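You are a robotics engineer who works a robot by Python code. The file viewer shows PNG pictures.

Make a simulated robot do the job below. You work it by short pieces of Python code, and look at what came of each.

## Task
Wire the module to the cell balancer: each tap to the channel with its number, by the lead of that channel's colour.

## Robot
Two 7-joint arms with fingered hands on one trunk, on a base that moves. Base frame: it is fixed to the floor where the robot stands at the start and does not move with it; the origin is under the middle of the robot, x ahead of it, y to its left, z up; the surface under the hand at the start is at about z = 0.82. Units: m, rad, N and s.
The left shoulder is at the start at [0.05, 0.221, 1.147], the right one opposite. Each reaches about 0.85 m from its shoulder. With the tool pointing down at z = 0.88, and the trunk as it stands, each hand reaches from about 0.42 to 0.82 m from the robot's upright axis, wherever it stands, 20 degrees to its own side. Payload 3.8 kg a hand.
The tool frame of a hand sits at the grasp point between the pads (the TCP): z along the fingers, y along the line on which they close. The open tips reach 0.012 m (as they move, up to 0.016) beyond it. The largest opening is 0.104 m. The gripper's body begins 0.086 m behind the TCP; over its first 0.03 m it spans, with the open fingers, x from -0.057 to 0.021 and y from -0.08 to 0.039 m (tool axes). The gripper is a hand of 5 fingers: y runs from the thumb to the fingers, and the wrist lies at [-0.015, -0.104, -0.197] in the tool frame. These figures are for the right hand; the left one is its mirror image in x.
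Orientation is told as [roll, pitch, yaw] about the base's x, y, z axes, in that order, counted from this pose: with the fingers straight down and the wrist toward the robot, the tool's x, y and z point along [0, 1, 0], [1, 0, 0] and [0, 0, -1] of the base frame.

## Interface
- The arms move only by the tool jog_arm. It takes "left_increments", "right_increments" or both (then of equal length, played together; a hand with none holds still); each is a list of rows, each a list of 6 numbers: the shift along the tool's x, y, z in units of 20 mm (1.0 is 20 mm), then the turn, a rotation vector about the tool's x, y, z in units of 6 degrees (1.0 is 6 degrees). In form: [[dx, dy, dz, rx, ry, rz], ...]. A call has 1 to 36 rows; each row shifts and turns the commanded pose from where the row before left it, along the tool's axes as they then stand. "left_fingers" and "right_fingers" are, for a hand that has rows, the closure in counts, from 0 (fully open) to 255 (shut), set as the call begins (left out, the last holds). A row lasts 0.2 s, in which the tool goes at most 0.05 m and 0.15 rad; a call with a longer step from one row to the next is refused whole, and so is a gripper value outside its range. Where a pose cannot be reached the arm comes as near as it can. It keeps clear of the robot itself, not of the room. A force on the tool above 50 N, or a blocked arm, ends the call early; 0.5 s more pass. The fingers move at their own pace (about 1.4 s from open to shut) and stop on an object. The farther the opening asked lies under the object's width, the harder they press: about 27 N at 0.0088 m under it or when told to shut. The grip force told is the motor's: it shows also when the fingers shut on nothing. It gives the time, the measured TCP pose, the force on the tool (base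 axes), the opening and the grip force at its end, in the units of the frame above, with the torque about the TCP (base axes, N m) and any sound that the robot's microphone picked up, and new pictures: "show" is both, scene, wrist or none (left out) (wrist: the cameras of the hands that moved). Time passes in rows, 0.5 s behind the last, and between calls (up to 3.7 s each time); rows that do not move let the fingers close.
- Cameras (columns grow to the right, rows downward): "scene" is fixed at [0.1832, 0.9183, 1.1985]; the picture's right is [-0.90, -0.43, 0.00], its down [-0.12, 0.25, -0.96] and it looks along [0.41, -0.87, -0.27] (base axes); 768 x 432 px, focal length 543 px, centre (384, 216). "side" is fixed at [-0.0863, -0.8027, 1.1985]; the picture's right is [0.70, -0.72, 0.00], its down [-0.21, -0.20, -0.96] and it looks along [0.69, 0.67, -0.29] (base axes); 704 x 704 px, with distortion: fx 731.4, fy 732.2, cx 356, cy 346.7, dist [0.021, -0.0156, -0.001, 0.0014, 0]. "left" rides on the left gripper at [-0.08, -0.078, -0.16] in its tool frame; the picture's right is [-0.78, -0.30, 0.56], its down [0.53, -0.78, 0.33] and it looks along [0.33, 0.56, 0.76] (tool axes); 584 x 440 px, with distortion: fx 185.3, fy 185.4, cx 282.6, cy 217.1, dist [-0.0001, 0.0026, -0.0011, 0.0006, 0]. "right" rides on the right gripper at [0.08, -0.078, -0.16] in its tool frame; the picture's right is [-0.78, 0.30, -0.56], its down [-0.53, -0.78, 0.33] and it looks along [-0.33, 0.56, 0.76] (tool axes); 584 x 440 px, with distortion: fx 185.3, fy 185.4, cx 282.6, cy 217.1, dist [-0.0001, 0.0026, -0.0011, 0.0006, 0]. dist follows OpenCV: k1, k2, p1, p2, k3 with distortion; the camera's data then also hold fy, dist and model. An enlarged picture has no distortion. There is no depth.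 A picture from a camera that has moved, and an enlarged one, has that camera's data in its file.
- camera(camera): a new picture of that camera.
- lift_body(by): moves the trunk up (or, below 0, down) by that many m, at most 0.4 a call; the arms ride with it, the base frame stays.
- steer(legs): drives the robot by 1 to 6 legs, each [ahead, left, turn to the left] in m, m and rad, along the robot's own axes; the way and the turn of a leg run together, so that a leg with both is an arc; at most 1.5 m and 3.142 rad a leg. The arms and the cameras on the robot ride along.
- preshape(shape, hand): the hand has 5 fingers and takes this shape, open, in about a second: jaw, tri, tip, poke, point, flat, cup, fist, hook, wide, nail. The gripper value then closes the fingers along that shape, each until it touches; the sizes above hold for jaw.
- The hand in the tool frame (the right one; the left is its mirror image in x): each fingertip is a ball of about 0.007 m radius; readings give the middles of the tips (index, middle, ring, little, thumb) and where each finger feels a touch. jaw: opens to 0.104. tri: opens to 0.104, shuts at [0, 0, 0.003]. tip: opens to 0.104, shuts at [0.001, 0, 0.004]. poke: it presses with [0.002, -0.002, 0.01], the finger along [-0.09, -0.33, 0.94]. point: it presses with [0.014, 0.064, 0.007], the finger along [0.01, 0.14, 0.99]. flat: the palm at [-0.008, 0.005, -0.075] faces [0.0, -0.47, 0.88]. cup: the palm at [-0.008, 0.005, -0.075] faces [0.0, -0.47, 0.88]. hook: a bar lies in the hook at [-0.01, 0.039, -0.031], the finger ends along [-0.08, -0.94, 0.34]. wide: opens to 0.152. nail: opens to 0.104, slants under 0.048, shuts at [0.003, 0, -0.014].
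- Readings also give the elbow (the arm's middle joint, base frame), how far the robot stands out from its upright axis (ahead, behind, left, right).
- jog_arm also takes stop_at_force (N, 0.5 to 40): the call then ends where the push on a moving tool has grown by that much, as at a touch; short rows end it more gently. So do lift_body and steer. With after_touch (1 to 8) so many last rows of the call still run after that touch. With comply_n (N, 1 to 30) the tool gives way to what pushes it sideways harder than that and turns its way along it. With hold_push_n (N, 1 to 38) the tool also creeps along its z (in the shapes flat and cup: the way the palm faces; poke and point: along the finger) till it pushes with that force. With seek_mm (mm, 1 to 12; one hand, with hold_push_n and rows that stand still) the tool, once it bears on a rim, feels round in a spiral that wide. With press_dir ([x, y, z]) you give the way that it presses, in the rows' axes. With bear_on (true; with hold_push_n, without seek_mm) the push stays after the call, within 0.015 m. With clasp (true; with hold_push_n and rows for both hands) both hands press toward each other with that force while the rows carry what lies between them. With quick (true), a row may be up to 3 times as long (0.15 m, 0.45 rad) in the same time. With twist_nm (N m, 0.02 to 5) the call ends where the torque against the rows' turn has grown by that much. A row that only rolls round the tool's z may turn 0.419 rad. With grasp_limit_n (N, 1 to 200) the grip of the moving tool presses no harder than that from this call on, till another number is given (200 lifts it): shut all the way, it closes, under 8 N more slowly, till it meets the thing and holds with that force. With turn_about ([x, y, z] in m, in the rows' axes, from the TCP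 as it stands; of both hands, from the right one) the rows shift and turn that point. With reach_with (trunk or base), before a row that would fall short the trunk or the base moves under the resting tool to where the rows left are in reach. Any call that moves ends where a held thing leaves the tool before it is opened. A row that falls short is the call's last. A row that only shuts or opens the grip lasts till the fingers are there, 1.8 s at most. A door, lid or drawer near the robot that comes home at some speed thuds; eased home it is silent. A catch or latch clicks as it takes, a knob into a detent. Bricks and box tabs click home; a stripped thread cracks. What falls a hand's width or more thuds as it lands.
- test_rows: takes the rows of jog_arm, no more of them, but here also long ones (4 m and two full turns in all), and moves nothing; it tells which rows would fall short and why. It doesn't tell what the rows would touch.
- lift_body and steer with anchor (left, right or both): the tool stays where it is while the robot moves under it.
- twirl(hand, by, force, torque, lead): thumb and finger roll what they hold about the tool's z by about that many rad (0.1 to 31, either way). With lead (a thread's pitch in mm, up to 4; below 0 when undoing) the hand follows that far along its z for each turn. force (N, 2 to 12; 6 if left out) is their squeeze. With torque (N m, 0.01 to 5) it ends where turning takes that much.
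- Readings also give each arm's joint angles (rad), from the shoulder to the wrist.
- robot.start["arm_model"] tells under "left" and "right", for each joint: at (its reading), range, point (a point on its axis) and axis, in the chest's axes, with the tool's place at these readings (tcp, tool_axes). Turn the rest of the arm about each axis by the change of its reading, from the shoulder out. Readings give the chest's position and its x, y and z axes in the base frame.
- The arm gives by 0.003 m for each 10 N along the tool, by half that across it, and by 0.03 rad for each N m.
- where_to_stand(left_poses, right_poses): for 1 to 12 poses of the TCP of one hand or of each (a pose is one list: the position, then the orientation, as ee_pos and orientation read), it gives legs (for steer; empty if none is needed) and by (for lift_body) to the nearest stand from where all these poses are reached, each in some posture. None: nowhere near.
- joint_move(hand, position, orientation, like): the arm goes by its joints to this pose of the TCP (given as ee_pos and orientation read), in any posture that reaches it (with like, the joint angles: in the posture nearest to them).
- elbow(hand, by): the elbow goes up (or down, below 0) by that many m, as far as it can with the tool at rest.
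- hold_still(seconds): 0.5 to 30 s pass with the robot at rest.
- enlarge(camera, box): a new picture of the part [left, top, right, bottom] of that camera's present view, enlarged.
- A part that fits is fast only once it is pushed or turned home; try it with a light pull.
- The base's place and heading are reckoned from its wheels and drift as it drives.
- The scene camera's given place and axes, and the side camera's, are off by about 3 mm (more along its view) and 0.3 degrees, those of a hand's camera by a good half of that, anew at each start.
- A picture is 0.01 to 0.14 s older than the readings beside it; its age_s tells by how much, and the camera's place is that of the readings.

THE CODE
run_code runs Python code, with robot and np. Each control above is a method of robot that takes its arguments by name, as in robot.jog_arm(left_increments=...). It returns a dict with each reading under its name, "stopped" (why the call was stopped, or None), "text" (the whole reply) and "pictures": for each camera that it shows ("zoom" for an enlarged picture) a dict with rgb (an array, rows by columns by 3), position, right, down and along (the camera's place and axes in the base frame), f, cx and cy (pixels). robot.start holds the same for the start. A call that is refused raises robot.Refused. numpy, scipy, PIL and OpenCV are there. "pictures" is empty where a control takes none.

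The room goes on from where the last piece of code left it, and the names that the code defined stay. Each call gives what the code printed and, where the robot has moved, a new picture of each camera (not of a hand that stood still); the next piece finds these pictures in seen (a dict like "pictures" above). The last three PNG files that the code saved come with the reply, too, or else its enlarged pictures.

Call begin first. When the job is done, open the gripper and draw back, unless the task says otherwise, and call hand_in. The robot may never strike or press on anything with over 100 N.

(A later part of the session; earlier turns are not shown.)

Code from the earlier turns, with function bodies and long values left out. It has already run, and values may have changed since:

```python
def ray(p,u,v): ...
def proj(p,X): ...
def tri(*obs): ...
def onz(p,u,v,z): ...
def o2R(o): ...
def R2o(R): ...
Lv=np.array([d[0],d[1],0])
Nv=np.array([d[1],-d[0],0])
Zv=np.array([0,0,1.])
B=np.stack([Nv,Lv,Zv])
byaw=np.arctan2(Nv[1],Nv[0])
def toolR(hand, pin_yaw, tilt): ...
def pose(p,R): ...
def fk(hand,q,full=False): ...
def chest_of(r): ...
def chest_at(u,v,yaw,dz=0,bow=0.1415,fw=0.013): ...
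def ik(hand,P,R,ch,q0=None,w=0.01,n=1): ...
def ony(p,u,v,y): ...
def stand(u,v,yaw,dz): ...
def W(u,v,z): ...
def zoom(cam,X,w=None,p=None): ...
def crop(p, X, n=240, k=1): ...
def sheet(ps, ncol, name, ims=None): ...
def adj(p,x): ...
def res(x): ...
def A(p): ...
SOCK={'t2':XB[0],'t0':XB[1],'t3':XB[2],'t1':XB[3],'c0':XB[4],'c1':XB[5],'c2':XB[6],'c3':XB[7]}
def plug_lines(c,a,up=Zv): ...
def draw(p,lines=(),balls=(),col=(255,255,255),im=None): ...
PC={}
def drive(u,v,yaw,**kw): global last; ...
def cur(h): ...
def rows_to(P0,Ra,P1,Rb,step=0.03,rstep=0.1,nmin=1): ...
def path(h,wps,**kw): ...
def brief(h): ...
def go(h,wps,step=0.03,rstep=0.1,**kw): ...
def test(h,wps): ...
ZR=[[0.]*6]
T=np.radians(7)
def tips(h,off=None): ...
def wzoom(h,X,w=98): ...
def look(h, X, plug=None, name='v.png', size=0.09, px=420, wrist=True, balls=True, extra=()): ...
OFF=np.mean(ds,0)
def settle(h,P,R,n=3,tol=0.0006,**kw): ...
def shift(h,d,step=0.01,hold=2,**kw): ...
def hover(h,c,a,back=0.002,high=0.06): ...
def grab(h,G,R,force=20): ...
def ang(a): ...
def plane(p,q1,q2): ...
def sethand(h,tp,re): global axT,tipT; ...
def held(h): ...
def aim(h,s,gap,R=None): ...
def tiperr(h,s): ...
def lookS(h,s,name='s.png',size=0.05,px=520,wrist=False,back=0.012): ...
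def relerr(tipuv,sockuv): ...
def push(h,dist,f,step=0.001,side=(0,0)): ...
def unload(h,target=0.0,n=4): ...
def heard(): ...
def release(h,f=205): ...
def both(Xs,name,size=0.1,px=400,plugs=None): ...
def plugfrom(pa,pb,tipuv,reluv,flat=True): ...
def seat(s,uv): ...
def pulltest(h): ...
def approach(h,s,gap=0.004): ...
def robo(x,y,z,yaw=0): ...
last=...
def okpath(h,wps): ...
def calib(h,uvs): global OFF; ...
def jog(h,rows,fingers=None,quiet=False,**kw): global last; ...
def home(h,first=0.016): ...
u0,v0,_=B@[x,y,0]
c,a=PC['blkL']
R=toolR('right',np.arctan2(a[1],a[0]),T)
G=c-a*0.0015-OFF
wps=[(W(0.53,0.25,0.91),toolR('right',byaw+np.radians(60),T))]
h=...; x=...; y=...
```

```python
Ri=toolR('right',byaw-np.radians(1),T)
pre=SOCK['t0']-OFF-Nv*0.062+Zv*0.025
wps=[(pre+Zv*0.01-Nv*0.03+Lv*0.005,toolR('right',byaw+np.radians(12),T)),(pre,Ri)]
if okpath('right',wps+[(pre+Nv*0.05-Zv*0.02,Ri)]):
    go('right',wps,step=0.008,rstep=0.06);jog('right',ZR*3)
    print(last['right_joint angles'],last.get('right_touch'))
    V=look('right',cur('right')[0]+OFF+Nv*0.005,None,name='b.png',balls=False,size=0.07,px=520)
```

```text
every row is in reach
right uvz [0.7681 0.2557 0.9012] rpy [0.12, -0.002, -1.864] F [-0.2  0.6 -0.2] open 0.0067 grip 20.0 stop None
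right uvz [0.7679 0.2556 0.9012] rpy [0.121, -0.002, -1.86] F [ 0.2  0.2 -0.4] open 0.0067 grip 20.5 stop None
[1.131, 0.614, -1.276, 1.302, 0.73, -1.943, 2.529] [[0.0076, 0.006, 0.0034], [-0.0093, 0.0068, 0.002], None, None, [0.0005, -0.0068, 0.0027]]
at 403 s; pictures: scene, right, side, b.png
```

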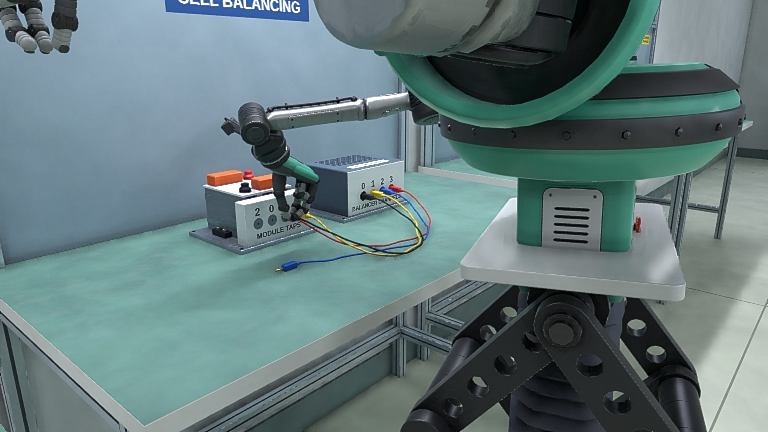

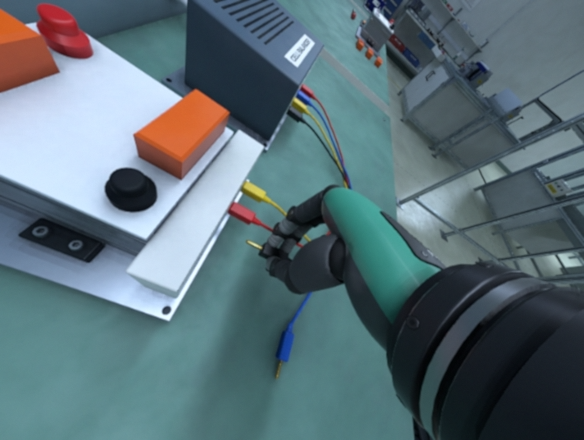

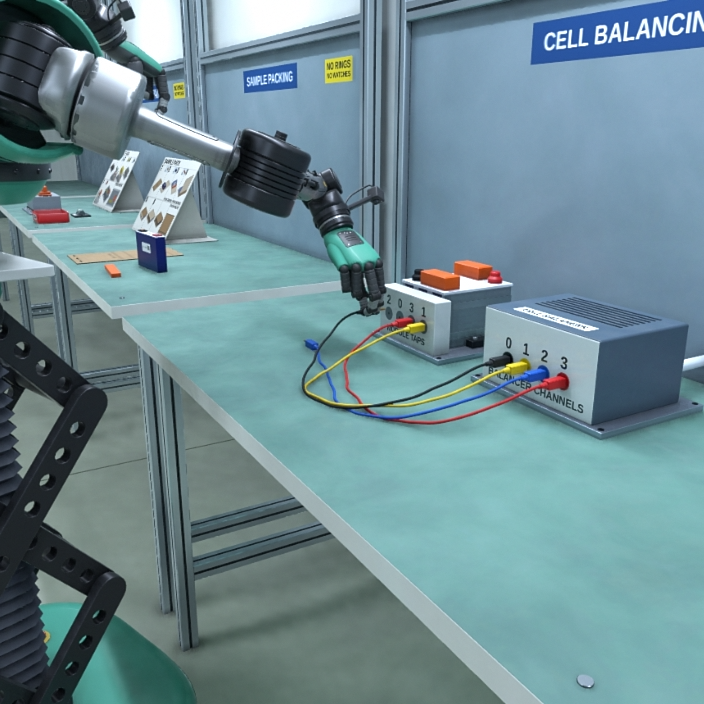

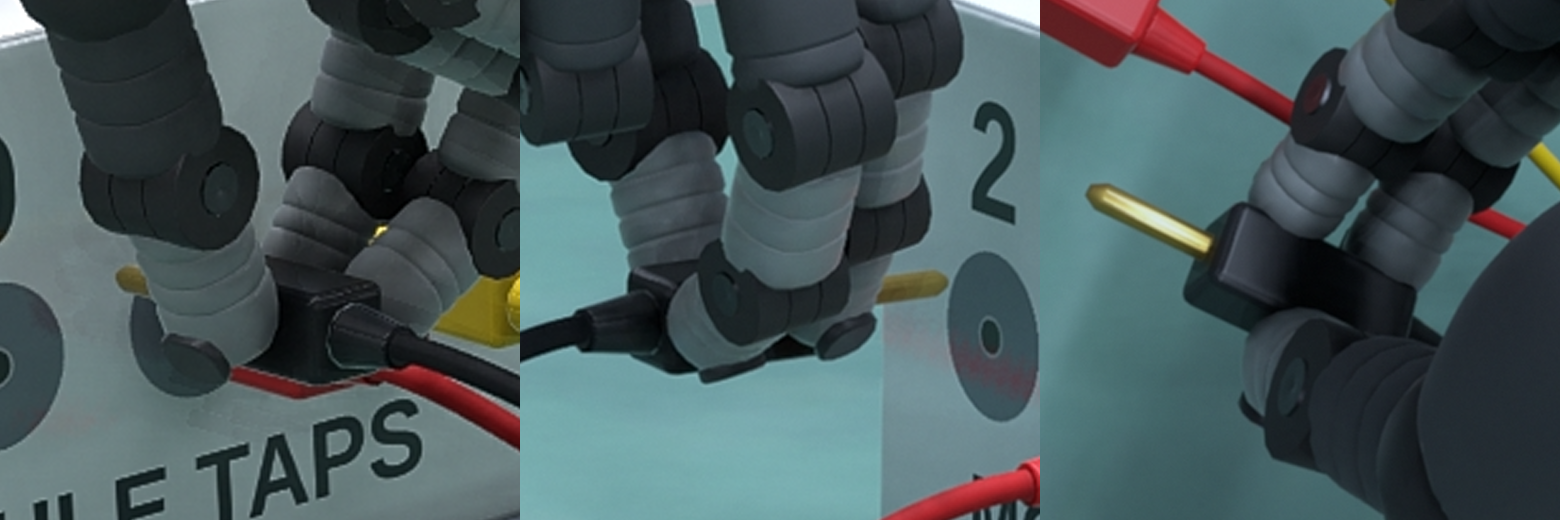

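```python
_,_,tp,re=plugfrom(V[0],V[1],[(117,277),(948,282)],[(403,346),(585,329)],flat=False)
sethand('right',tp,re)
approach('right','t0',gap=0.0045);V=lookS('right','t0')
```

```text
tip [0.8004 0.2554 0.8954] [0.0001, 0.0001] rel [0.7423 0.254  0.8962] [0.0001, 0.0001] len 0.058 yaw,pitch [ 1.4 -0.8]
in hand [ 0.0321 -0.0028  0.0109] [ 0.9903 -0.0376  0.1339]
right uvz [0.7916 0.2561 0.8816] rpy [0.135, 0.005, -1.889] F [-0.   0.1 -0.2] open 0.0067 grip 19.8 stop None
tip - socket (mm) [-5.9  0.8 -0.2] yaw,pitch [-0.3  0. ]
[1.152, 0.538, -1.307, 1.114, 0.719, -1.848, 2.501]
at 406 s; pictures: scene, right, side, s.png
```

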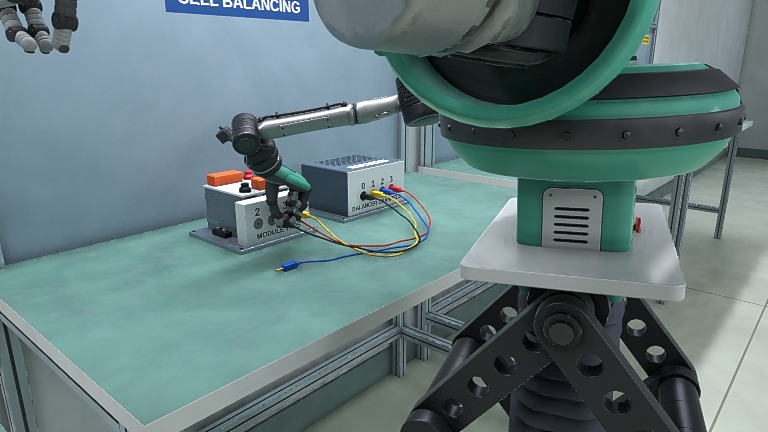

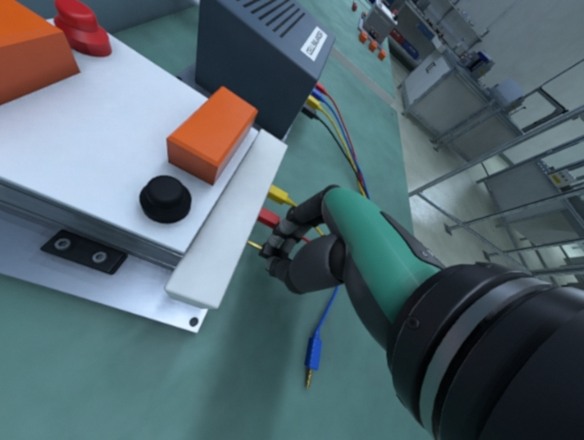

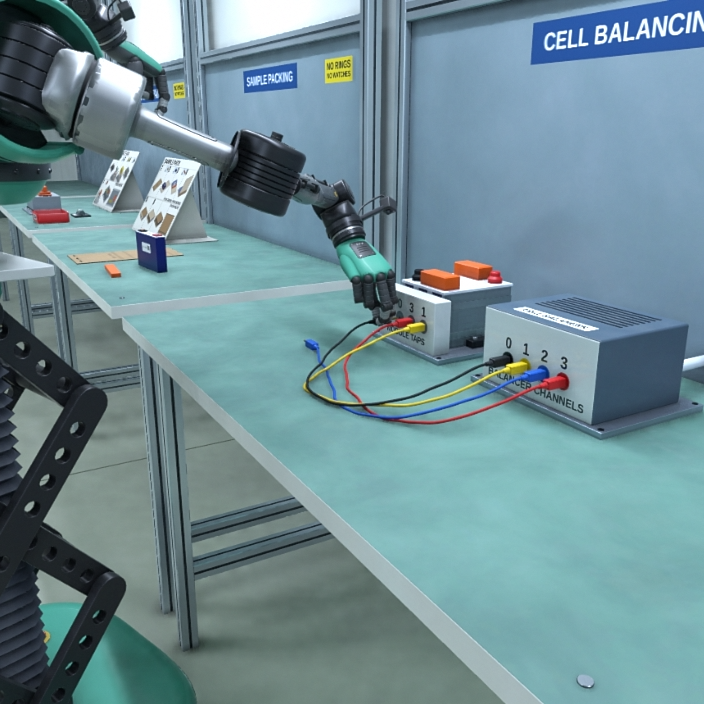

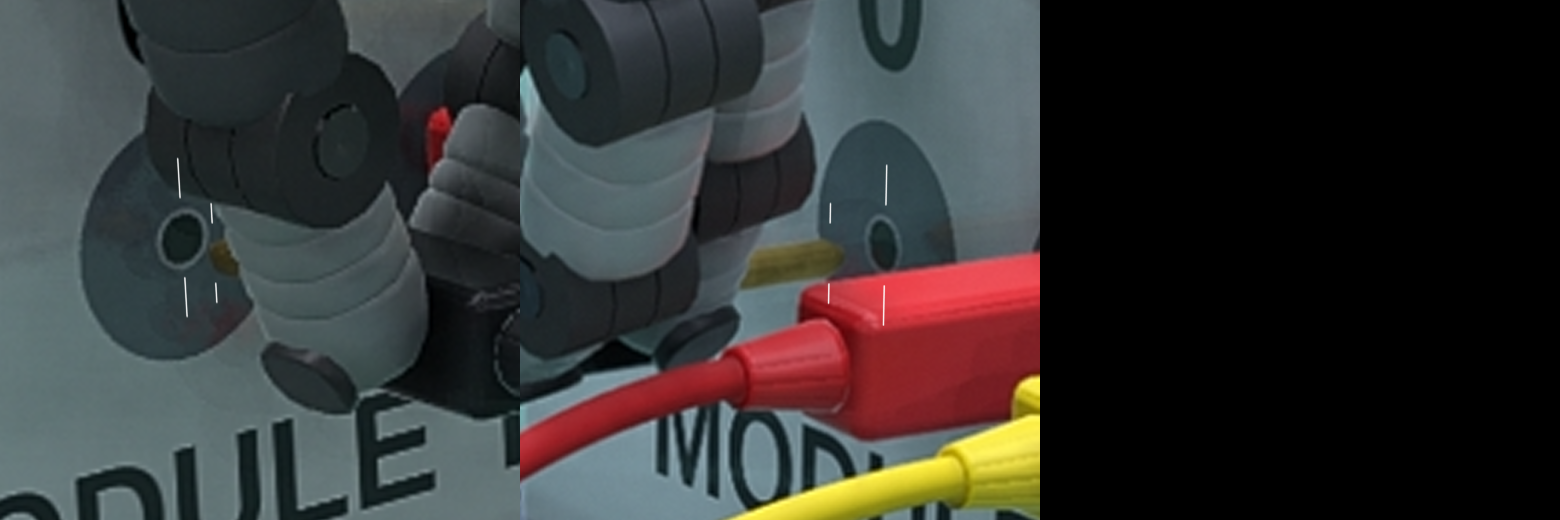

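```python
e=relerr([(210,254),(843,256)],[(182,238),(882,244)])
Pst,_=cur('right')
push('right',-e[0]+0.005,4,side=(-e[1]*0.7,-e[2]*0.7))
Va=lookS('right','t0',name='a.png')
ok=False
if not last['stopped'] and abs(np.array(last['right_wrist_force'])@Nv)<2:
    ok=home('right')
    V=lookS('right','t0',size=0.07,back=0.02)
```

```text
seen tip - socket (mm) [-4.4  0.1 -0.7] [0.0001, 0.0001] [0.0001, 0.0001]
right uvz [0.8029 0.2555 0.8823] rpy [0.135, 0.004, -1.889] F [-0.  -0.9 -0.7] open 0.0061 grip 20.0 stop None
moved (mm) [11.3 -0.6  0.7] []
right uvz [0.8112 0.2546 0.8826] rpy [0.13, -0.006, -1.888] F [-6.  -0.2  0.6] open 0.0063 grip 20.3 stop stopped in row 16 (right hand): the force on the tool changed by as much as was asked; the commanded pose now lies on the row's line, as far along as the tool got
moved (mm) [19.7 -1.5  1. ] []
right uvz [0.8116 0.2544 0.8827] rpy [0.131, 0.001, -1.889] F [-10.8   1.9   0.8] open 0.0062 grip 19.9 stop None
moved (mm) [20.  -1.7  1.1] []
right uvz [0.8146 0.2556 0.8823] rpy [0.129, -0.002, -1.888] F [-11.    0.3   0.8] open 0.006 grip 20.5 stop None
moved (mm) [23.  -0.6  0.7] []
SOUND (415.7, ['heard: snap'])
right uvz [0.8157 0.2561 0.8816] rpy [0.13, -0.002, -1.888] F [-9.3 -0.2  0.4] open 0.0059 grip 19.7 stop None
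snap [[0.0081, 0.006, 0.0037], [-0.0094, 0.0065, 0.0034], None, None, [-0.001, -0.0064, 0.0027]]
at 416 s; pictures: scene, right, side, a.png, s.png
```

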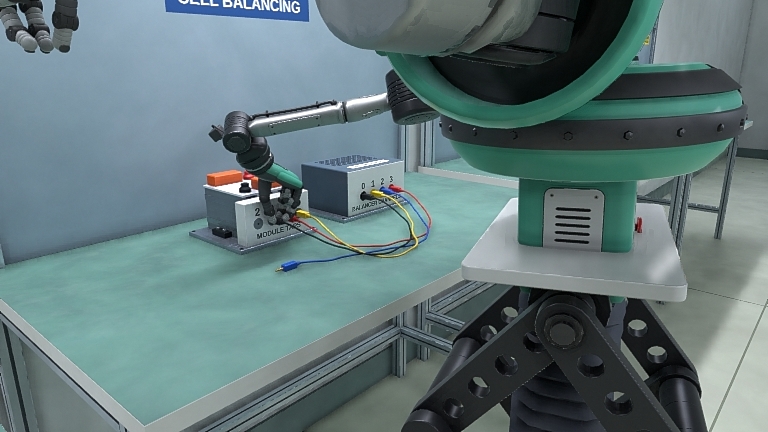

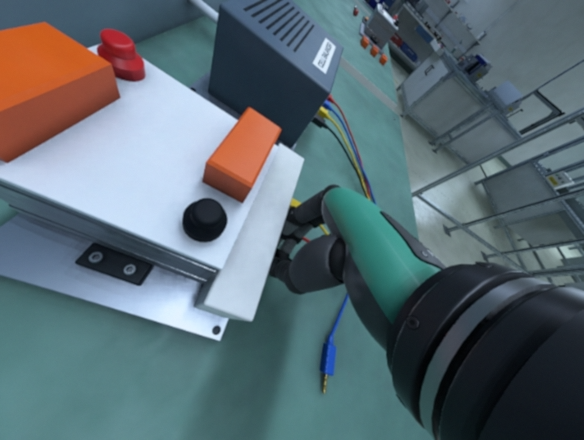

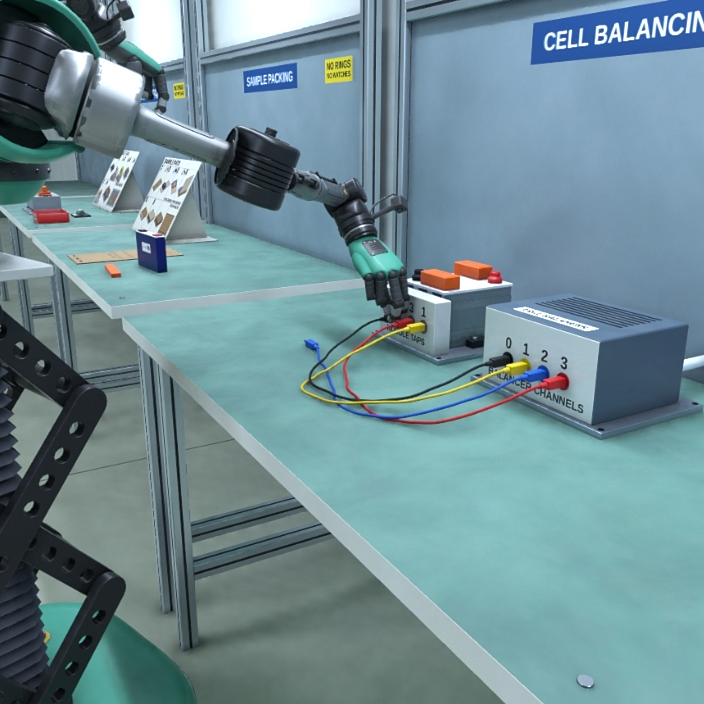

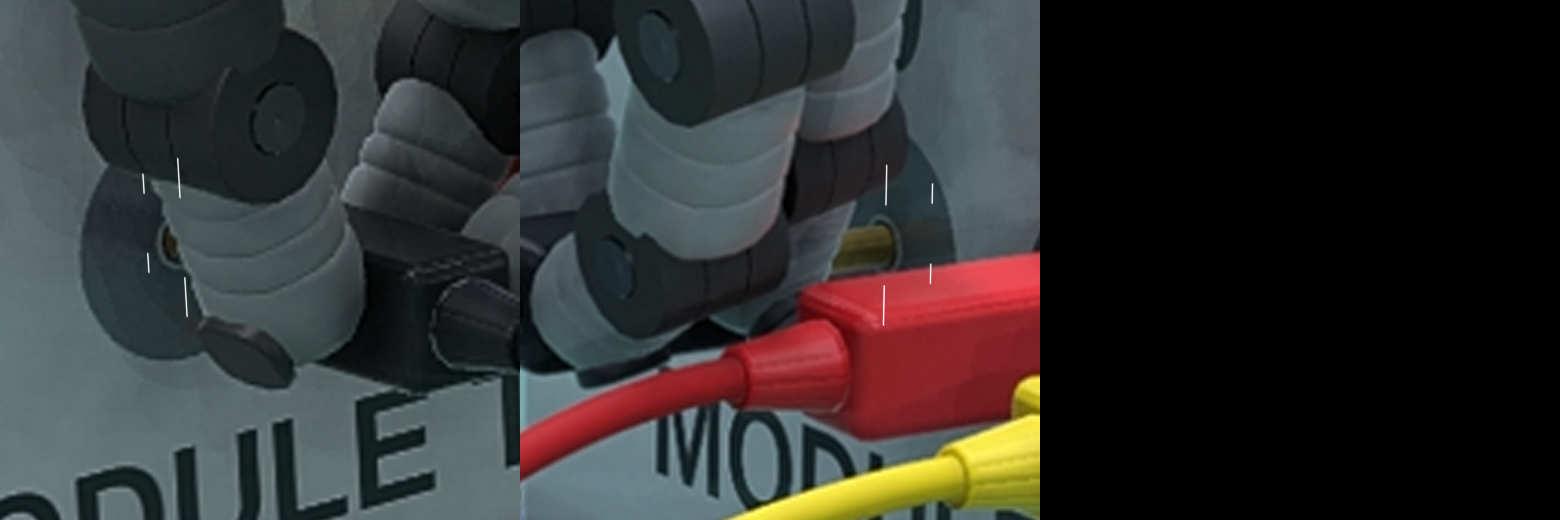

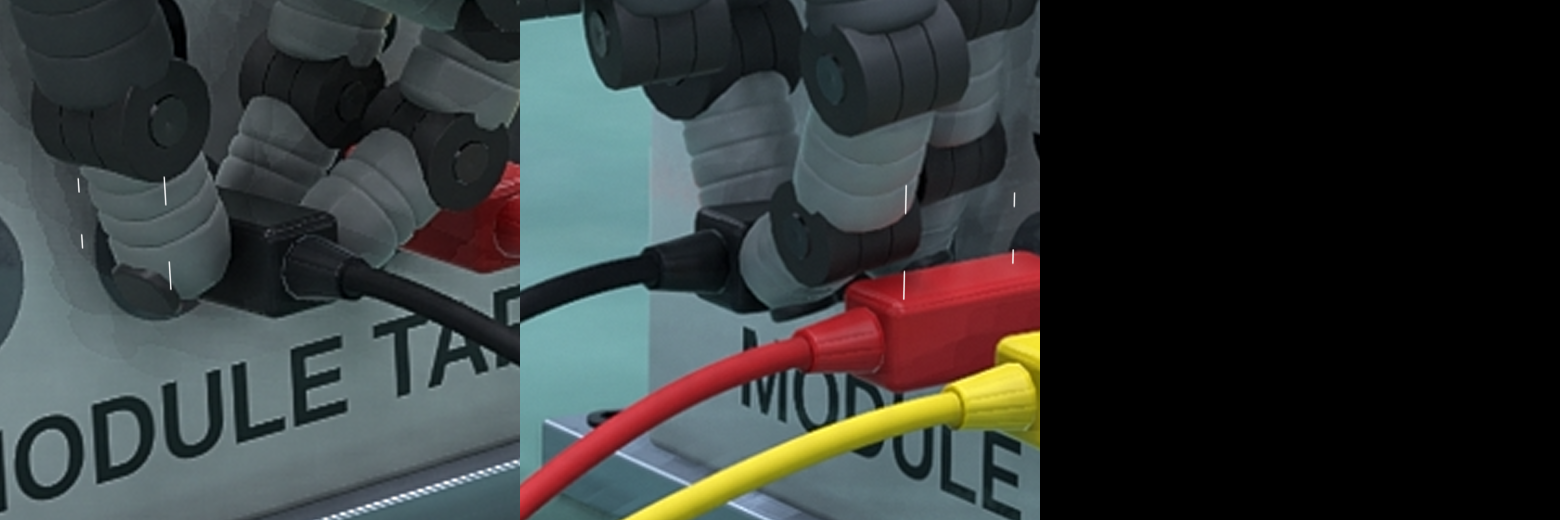

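```python
seat('t0',[(354,277),(653,267)])
pulltest('right');release('right',f=212)
V=both([SOCK['t0']-Nv*0.02,PC['blueL'][0]],'v.png',size=0.09,px=460,plugs=[None,None])
```

```text
cord end - socket (mm) [-40.    0.2   1.6] [0.0, 0.0]
right uvz [0.8162 0.2563 0.8836] rpy [0.136, -0.001, -1.886] F [3.7 2.5 0.3] open 0.0058 grip 20.3 stop None
pull []
[]
right uvz [0.817  0.2542 0.8833] rpy [0.133, -0.002, -1.889] F [-5.3  1.7  0.7] open 0.0059 grip 20.7 stop None
right uvz [0.8164 0.2564 0.884 ] rpy [0.137, 0.0, -1.889] F [-0.3  1.4  1.6] open 0.018 grip 0.0 stop None
[]
right uvz [0.8017 0.2531 0.9266] rpy [0.135, 0.001, -1.889] F [-0.1  0.1  0.1] open 0.0163 grip 0.0 stop None
[]
right uvz [0.761  0.2545 0.9665] rpy [0.139, 0.002, -1.886] F [ 0.4  0.7 -0.2] open 0.0163 grip 0.2 stop None
at 431 s; pictures: scene, right, side, v.png
```

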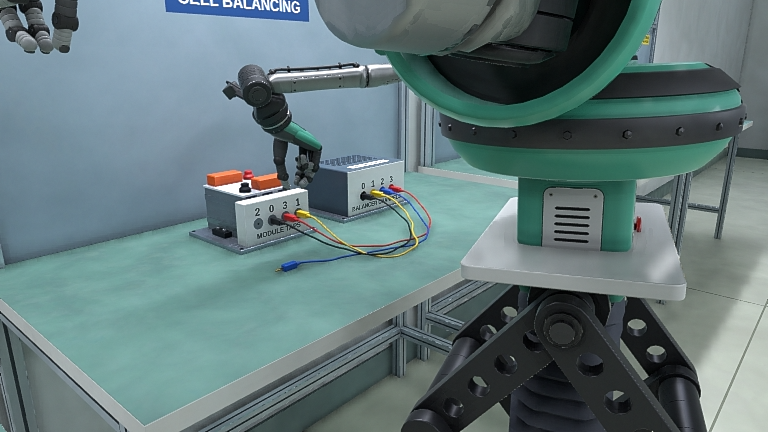

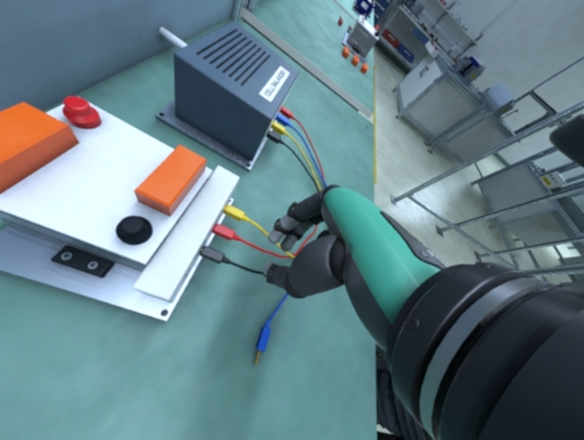

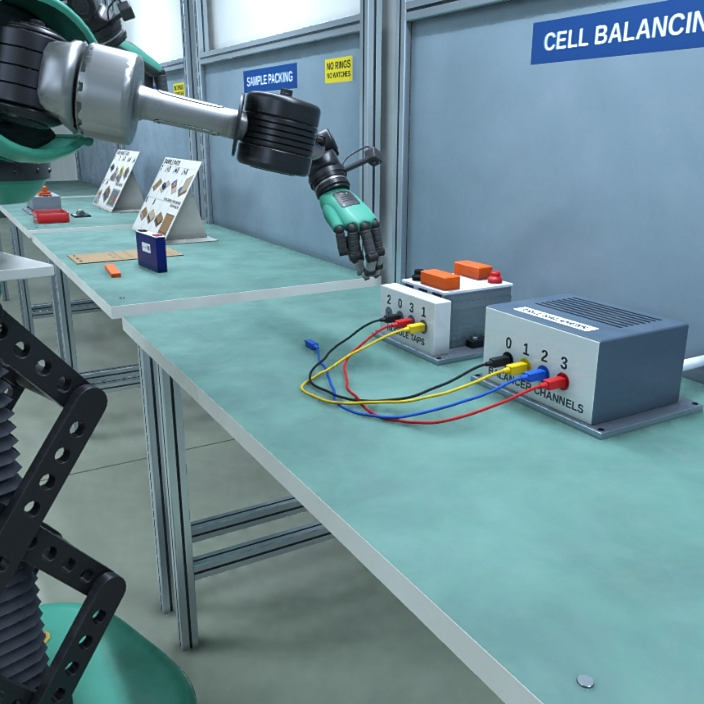

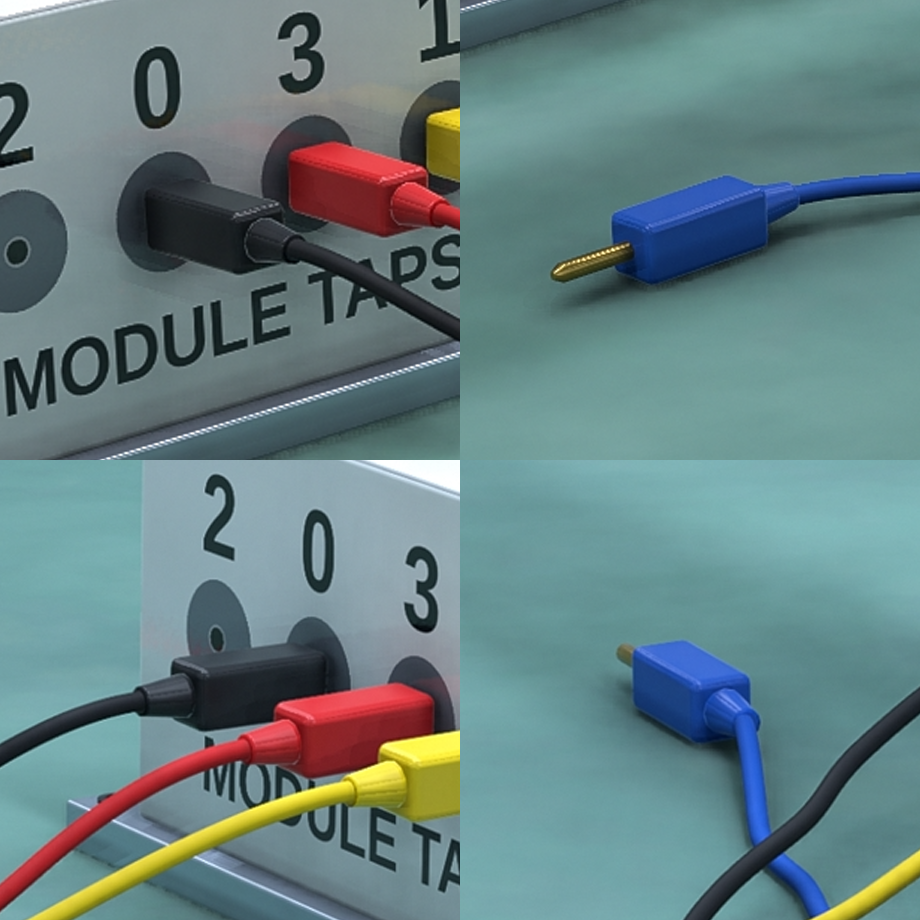

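```python
c,a=PC['blueL']=plugfrom(V[1],V[3],[(551,277),(620,651)],[(796,196),(745,722)])[:2]
R=toolR('right',np.arctan2(a[1],a[0]),T);G=c-a*0.0015-OFF
wps=[(W(0.71,0.32,0.96),toolR('right',byaw+np.radians(60),T)),(G+Zv*0.07,R),(G+Zv*0.03,R)]
if okpath('right',wps+[(G+Zv*0.006,R)]):
    go('right',wps,step=0.02,rstep=0.09,fingers=203);jog('right',ZR*2)
    jog('right',path('right',[(G+Zv*0.016,R)],step=0.005)+ZR*3)
    print('err',B@(cur('right')[0]-G),last['right_joint angles'])
    V=look('right',c+Zv*0.012,(c,a),name='a.png')
```

```text
tip [0.6917 0.3591 0.8276] [0.0002, 0.0002] rel [0.6895 0.3001 0.8282] [0.0003, 0.0003] len 0.059 yaw,pitch [87.8 -0.6]
every row is in reach
right uvz [0.6928 0.3271 0.8573] rpy [0.121, 0.001, -0.311] F [-0.6 -0.7  1.1] open 0.0188 grip 0.0 stop None
right uvz [0.693  0.3272 0.857 ] rpy [0.121, 0.001, -0.311] F [ 0.1 -0.2 -0.1] open 0.0188 grip 0.1 stop None
right uvz [0.69   0.3262 0.8415] rpy [0.123, 0.001, -0.314] F [-0.1  0.1  0.2] open 0.0188 grip 0.1 stop None
err [-0.0012 -0.0006  0.0147] [1.204, 1.005, -1.733, 1.92, 0.443, -1.049, 1.742]
at 437 s; pictures: scene, right, side, a.png
```

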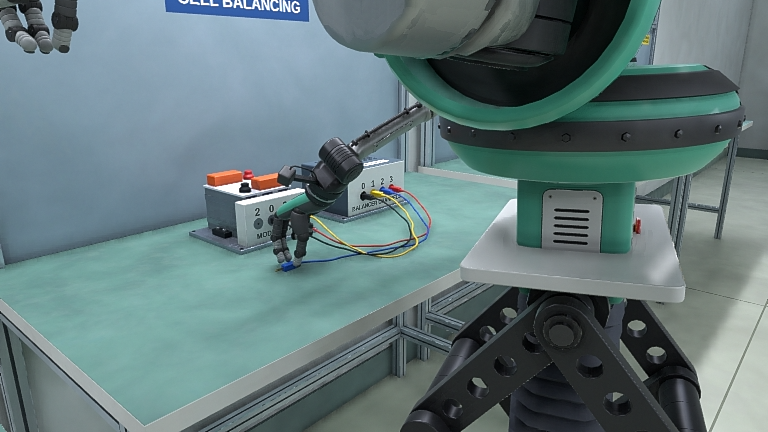

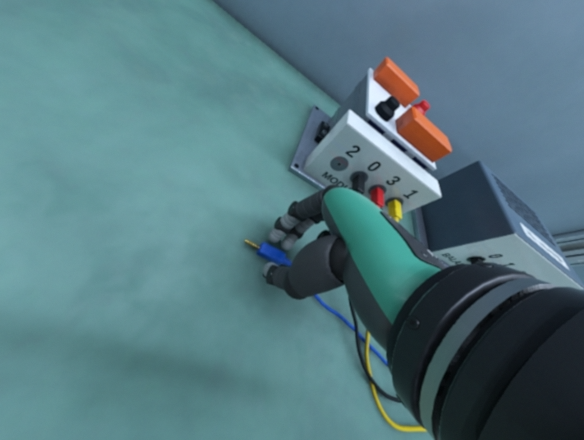

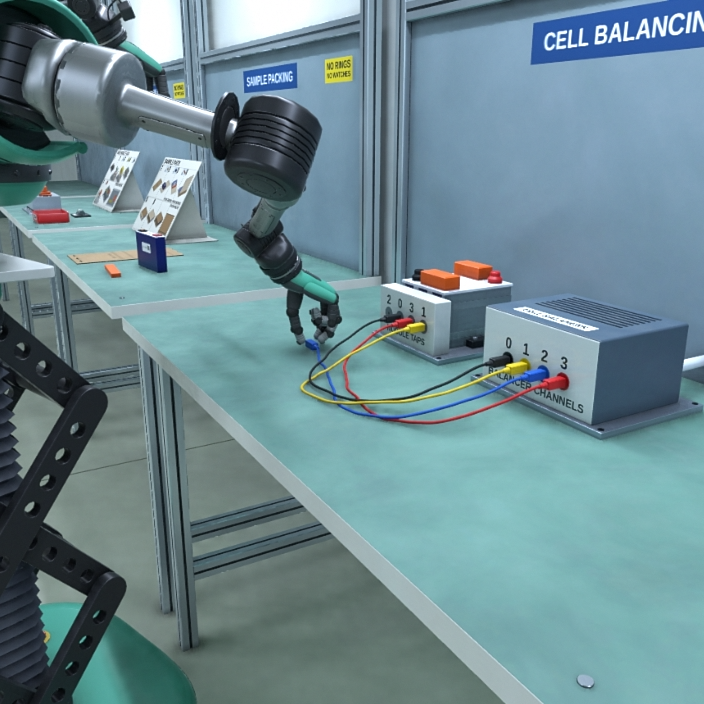

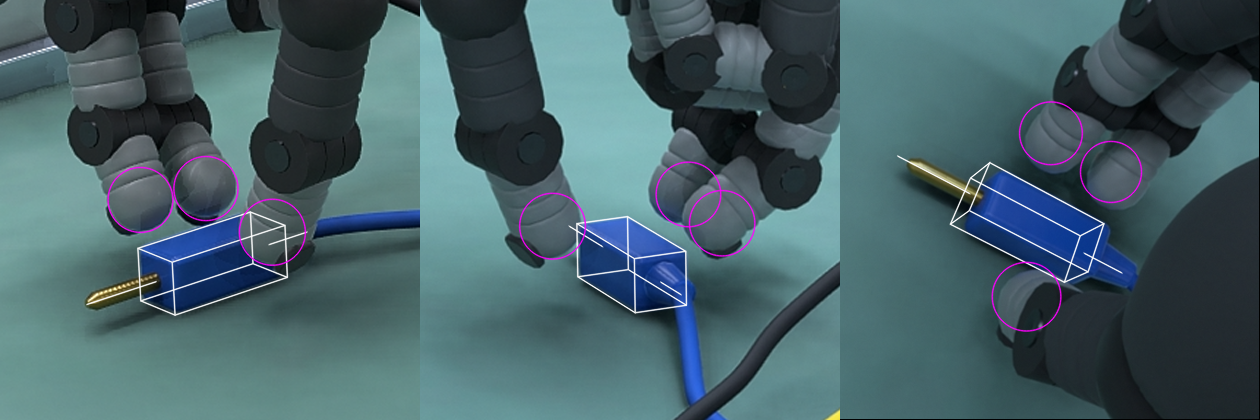

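```python
grab('right',cur('right')[0]+Nv*0.0015,R)
Ri=toolR('right',byaw-np.radians(1),T)
pre=SOCK['t2']-OFF-Nv*0.062+Zv*0.02
wps=[(W(0.71,0.32,0.885),toolR('right',byaw+np.radians(55),T)),(pre-Nv*0.015+Lv*0.008,toolR('right',byaw+np.radians(15),T)),(pre,Ri)]
if okpath('right',wps+[(pre+Nv*0.05-Zv*0.015,Ri)]):
    go('right',wps,step=0.008,rstep=0.06);jog('right',ZR*3)
    print(last['right_joint angles'],last.get('right_touch'))
    V=look('right',cur('right')[0]+OFF+Nv*0.005,None,name='b.png',balls=False,size=0.07,px=520)
```

```text
right uvz [0.6934 0.3266 0.8339] rpy [0.121, 0.0, -0.315] F [ 0.  -1.2  1.7] open 0.0189 grip 0.0 stop stopped in row 10 (right hand): the force on the tool changed by as much as was asked; the commanded pose now lies on the row's line, as far along as the tool got
[None, [-0.0136, 0.0154, 0.0113], None, None, None] err [ 0.0019  0.0003 -0.0076]
right uvz [0.6906 0.3268 0.8338] rpy [0.122, 0.0, -0.311] F [ 0.1 -0.   0.2] open 0.0068 grip 19.7 stop None
right uvz [0.6924 0.327  0.8654] rpy [0.123, 0.0, -0.313] F [ 0.3  0.4 -0.2] open 0.0068 grip 19.9 stop None
[[0.0092, 0.0103, 0.0038], [-0.0092, 0.0115, 0.0046], [-0.0247, -0.005, -0.0656], [-0.0372, -0.0056, -0.0708], [-0.0002, -0.0125, 0.003]] [[0.0097, 0.0063, 0.0038], [-0.0089, 0.0071, 0.004], None, None, [-0.0006, -0.0067, 0.0027]]
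every row is in reach
right uvz [0.7671 0.2921 0.8929] rpy [0.118, 0.0, -1.871] F [ 0.2  0.3 -0.4] open 0.0069 grip 19.7 stop None
right uvz [0.7669 0.2918 0.893 ] rpy [0.12, 0.0, -1.871] F [ 0.4 -0.1 -0. ] open 0.0068 grip 19.7 stop None
[1.216, 0.517, -1.403, 1.203, 0.827, -1.911, 2.595] [[0.0072, 0.0075, 0.004], [-0.0095, 0.007, 0.0035], None, None, [0.0004, -0.0058, 0.003]]
at 451 s; pictures: scene, right, side, b.png
```

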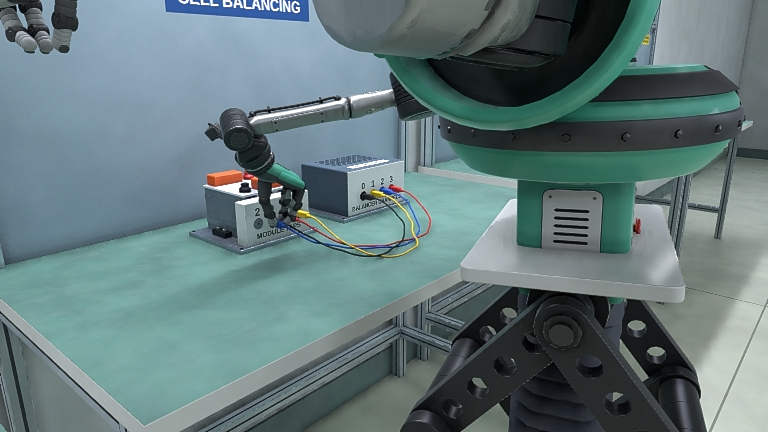

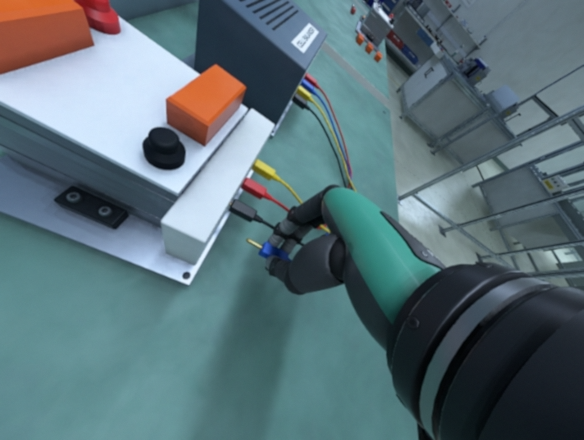

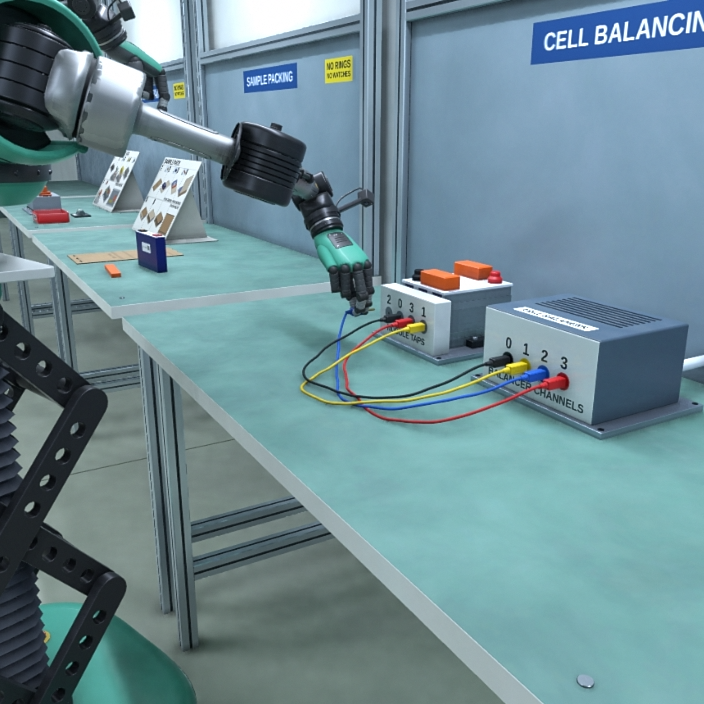

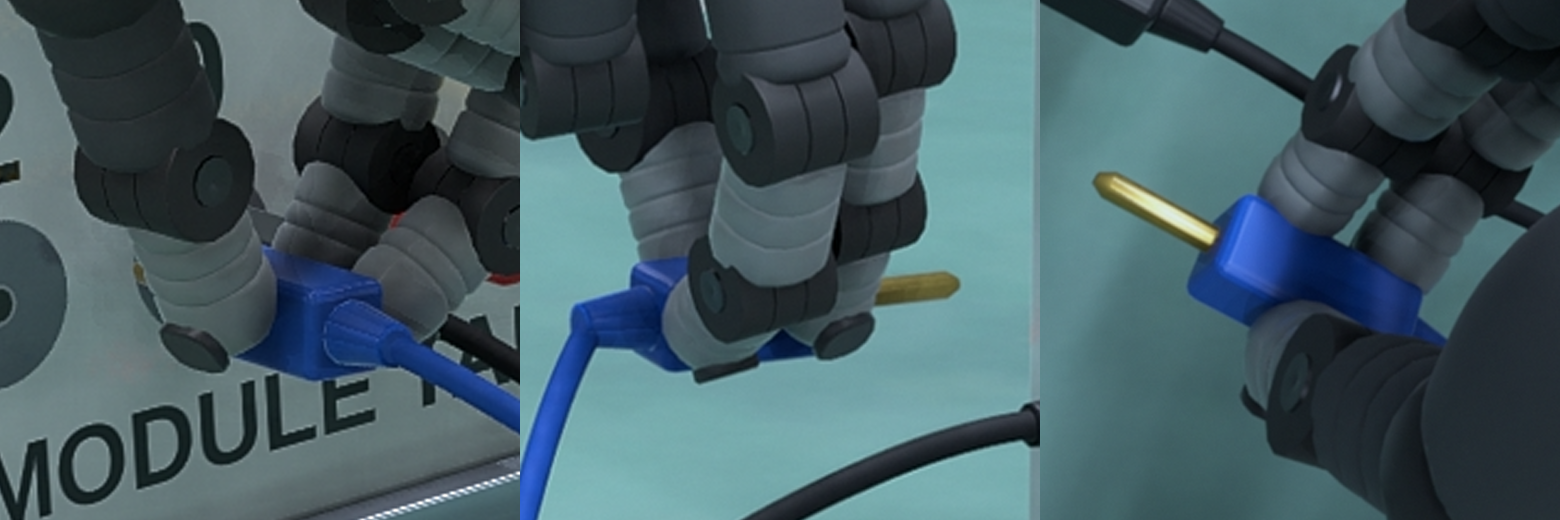

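```python
_,_,tp,re=plugfrom(V[0],V[1],[(134,270),(961,285)],[(394,345),(585,322)],flat=False)
sethand('right',tp,re)
approach('right','t2',gap=0.005);V=lookS('right','t2',size=0.075,back=0.028)
```

```text
tip [0.7996 0.2891 0.8873] [0.0001, 0.0001] rel [0.7418 0.2908 0.8886] [0.0003, 0.0003] len 0.0578 yaw,pitch [-1.7 -1.3]
in hand [ 0.0324 -0.0006  0.0108] [0.9899 0.005  0.1419]
right uvz [0.7922 0.2918 0.884 ] rpy [0.142, -0.002, -1.838] F [ 0.3 -0.3 -0.5] open 0.0066 grip 19.8 stop None
tip - socket (mm) [-4.8  0.   2.5] yaw,pitch [ 0.2 -0. ]
[1.22, 0.463, -1.417, 1.072, 0.78, -1.829, 2.524]
at 454 s; pictures: scene, right, side, s.png
```

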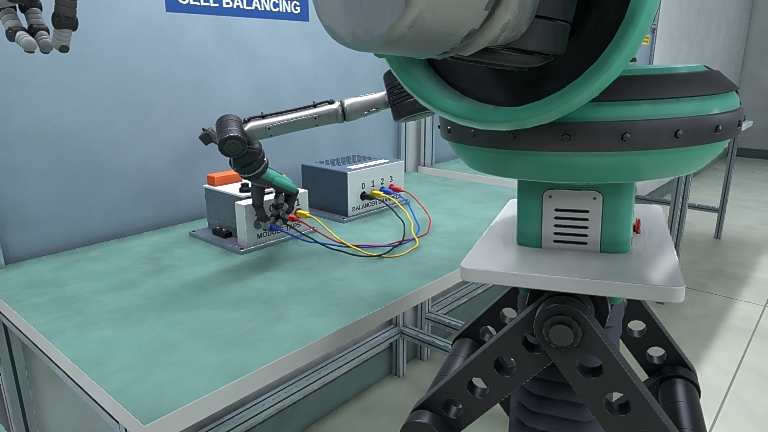

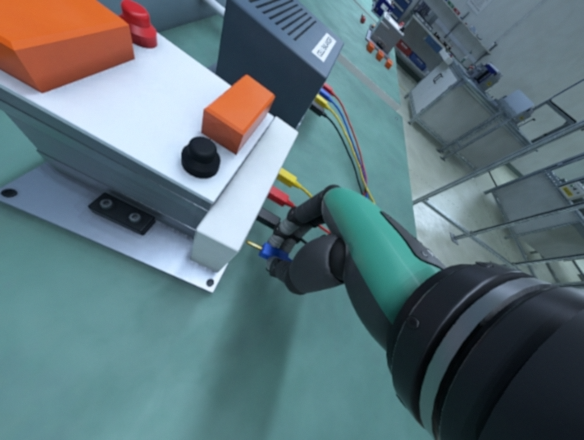

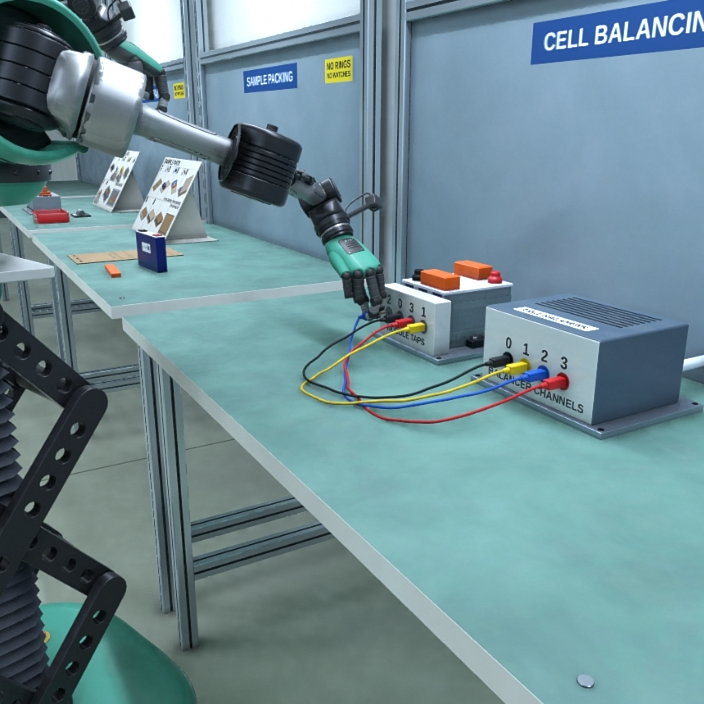

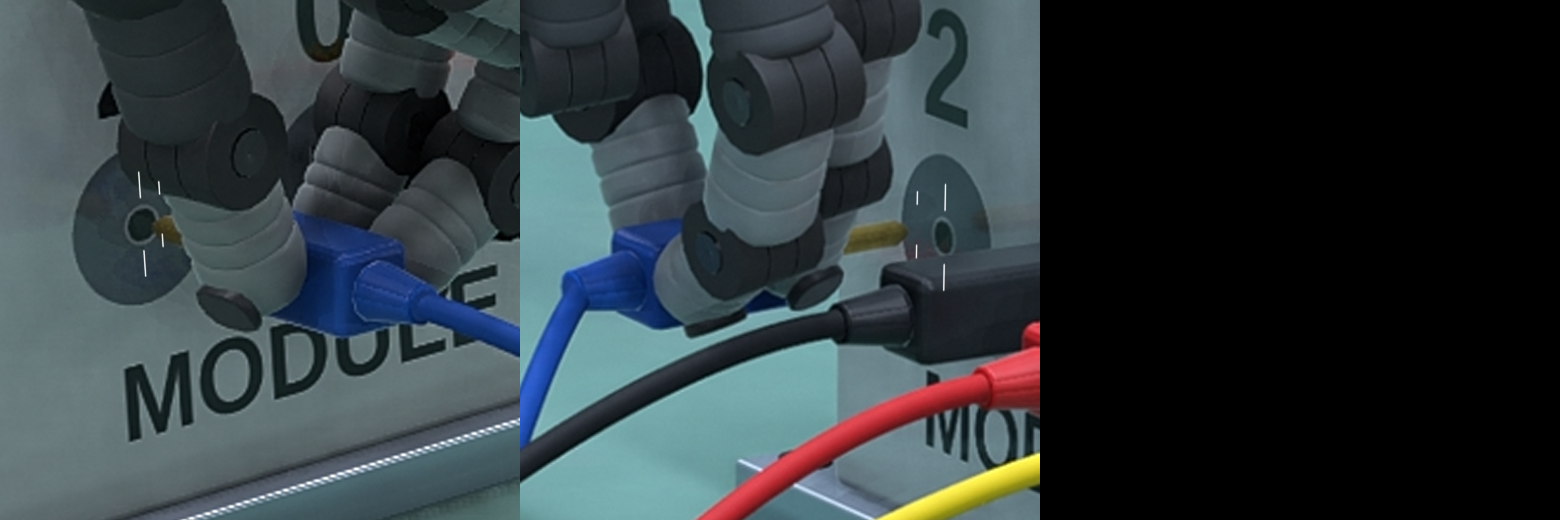

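```python
_,_,tp,re=plugfrom(V[0],V[1],[(153,226),(908,232)],[(425,304),(575,289)],flat=False)
e=relerr([(153,226),(908,232)],[(143,225),(944,236)])
shift('right',-Lv*e[1]*0.8-Zv*e[2]*0.8+Nv*(-e[0]-0.003),step=0.002,hold=3)
V=lookS('right','t2')
```

```text
tip [0.8246 0.292  0.8776] [0.0, 0.0] rel [0.7665 0.2885 0.8769] [0.0002, 0.0002] len 0.0583 yaw,pitch [3.4 0.7]
seen tip - socket (mm) [-5.   1.8  1. ] [0.0, 0.0] [0.0002, 0.0002]
right uvz [0.795  0.2909 0.8815] rpy [0.142, -0.002, -1.838] F [-0.2 -0.2 -0.3] open 0.006 grip 20.2 stop None
at 456 s; pictures: scene, side, s.png
```

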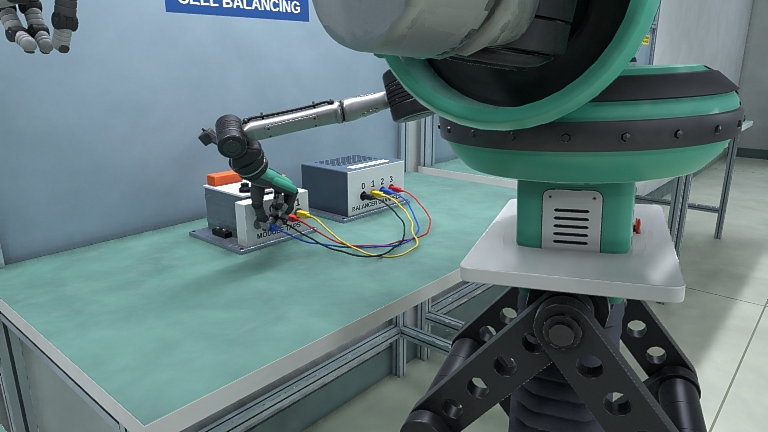

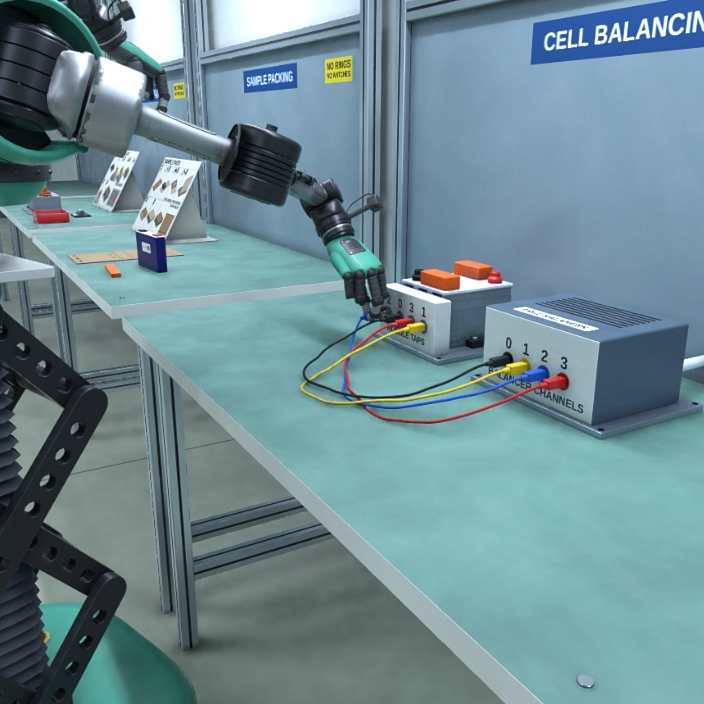

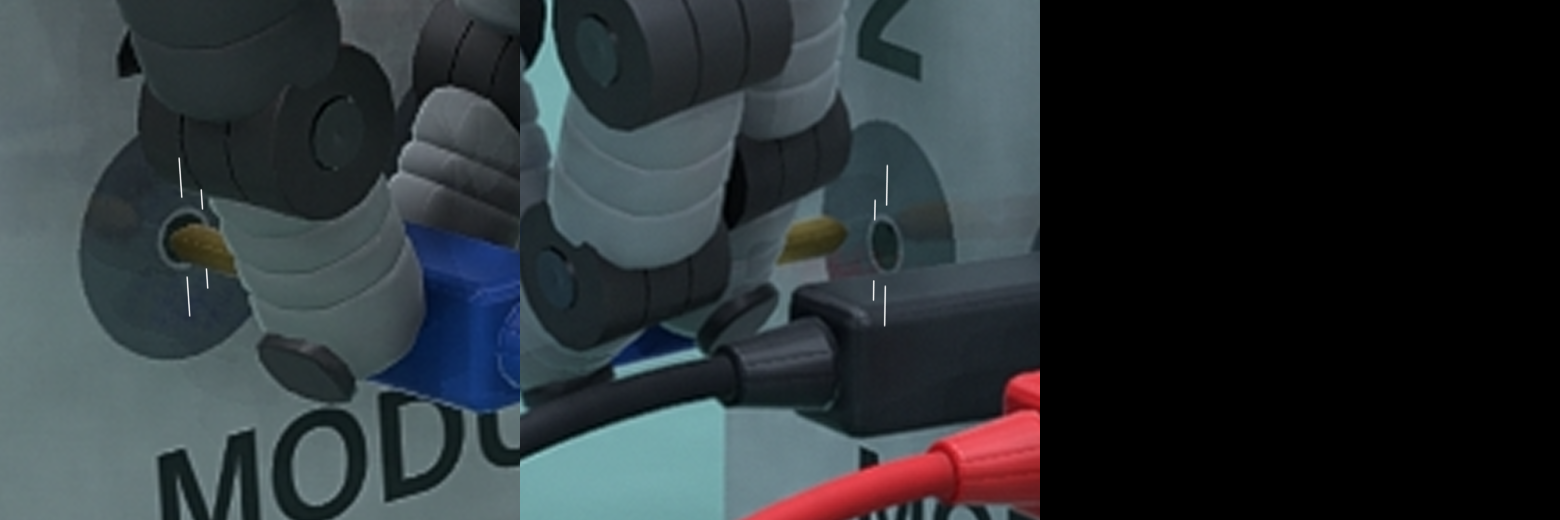

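```python
e=relerr([(169,236),(847,231)],[(185,238),(886,245)])
jog('right',ZR*4)
print(last['right_fingertips'],last.get('right_touch'))
V=lookS('right','t2',size=0.075,back=0.028,wrist=True)
```

```text
seen tip - socket (mm) [-2.3  3.4  1.2] [0.0001, 0.0001] [0.0001, 0.0001]
right uvz [0.7951 0.2907 0.8815] rpy [0.142, -0.002, -1.838] F [-0.1  0.  -0.1] open 0.0065 grip 20.1 stop None
[[0.0089, 0.0101, 0.004], [-0.0087, 0.011, 0.0038], [-0.0249, -0.0034, -0.0638], [-0.0372, -0.0056, -0.0708], [-0.001, -0.0113, 0.0032]] [[0.0092, 0.0056, 0.0036], [-0.0091, 0.0062, 0.0038], None, None, [0.0, -0.0069, 0.003]]
at 457 s; pictures: scene, side, s.png
```

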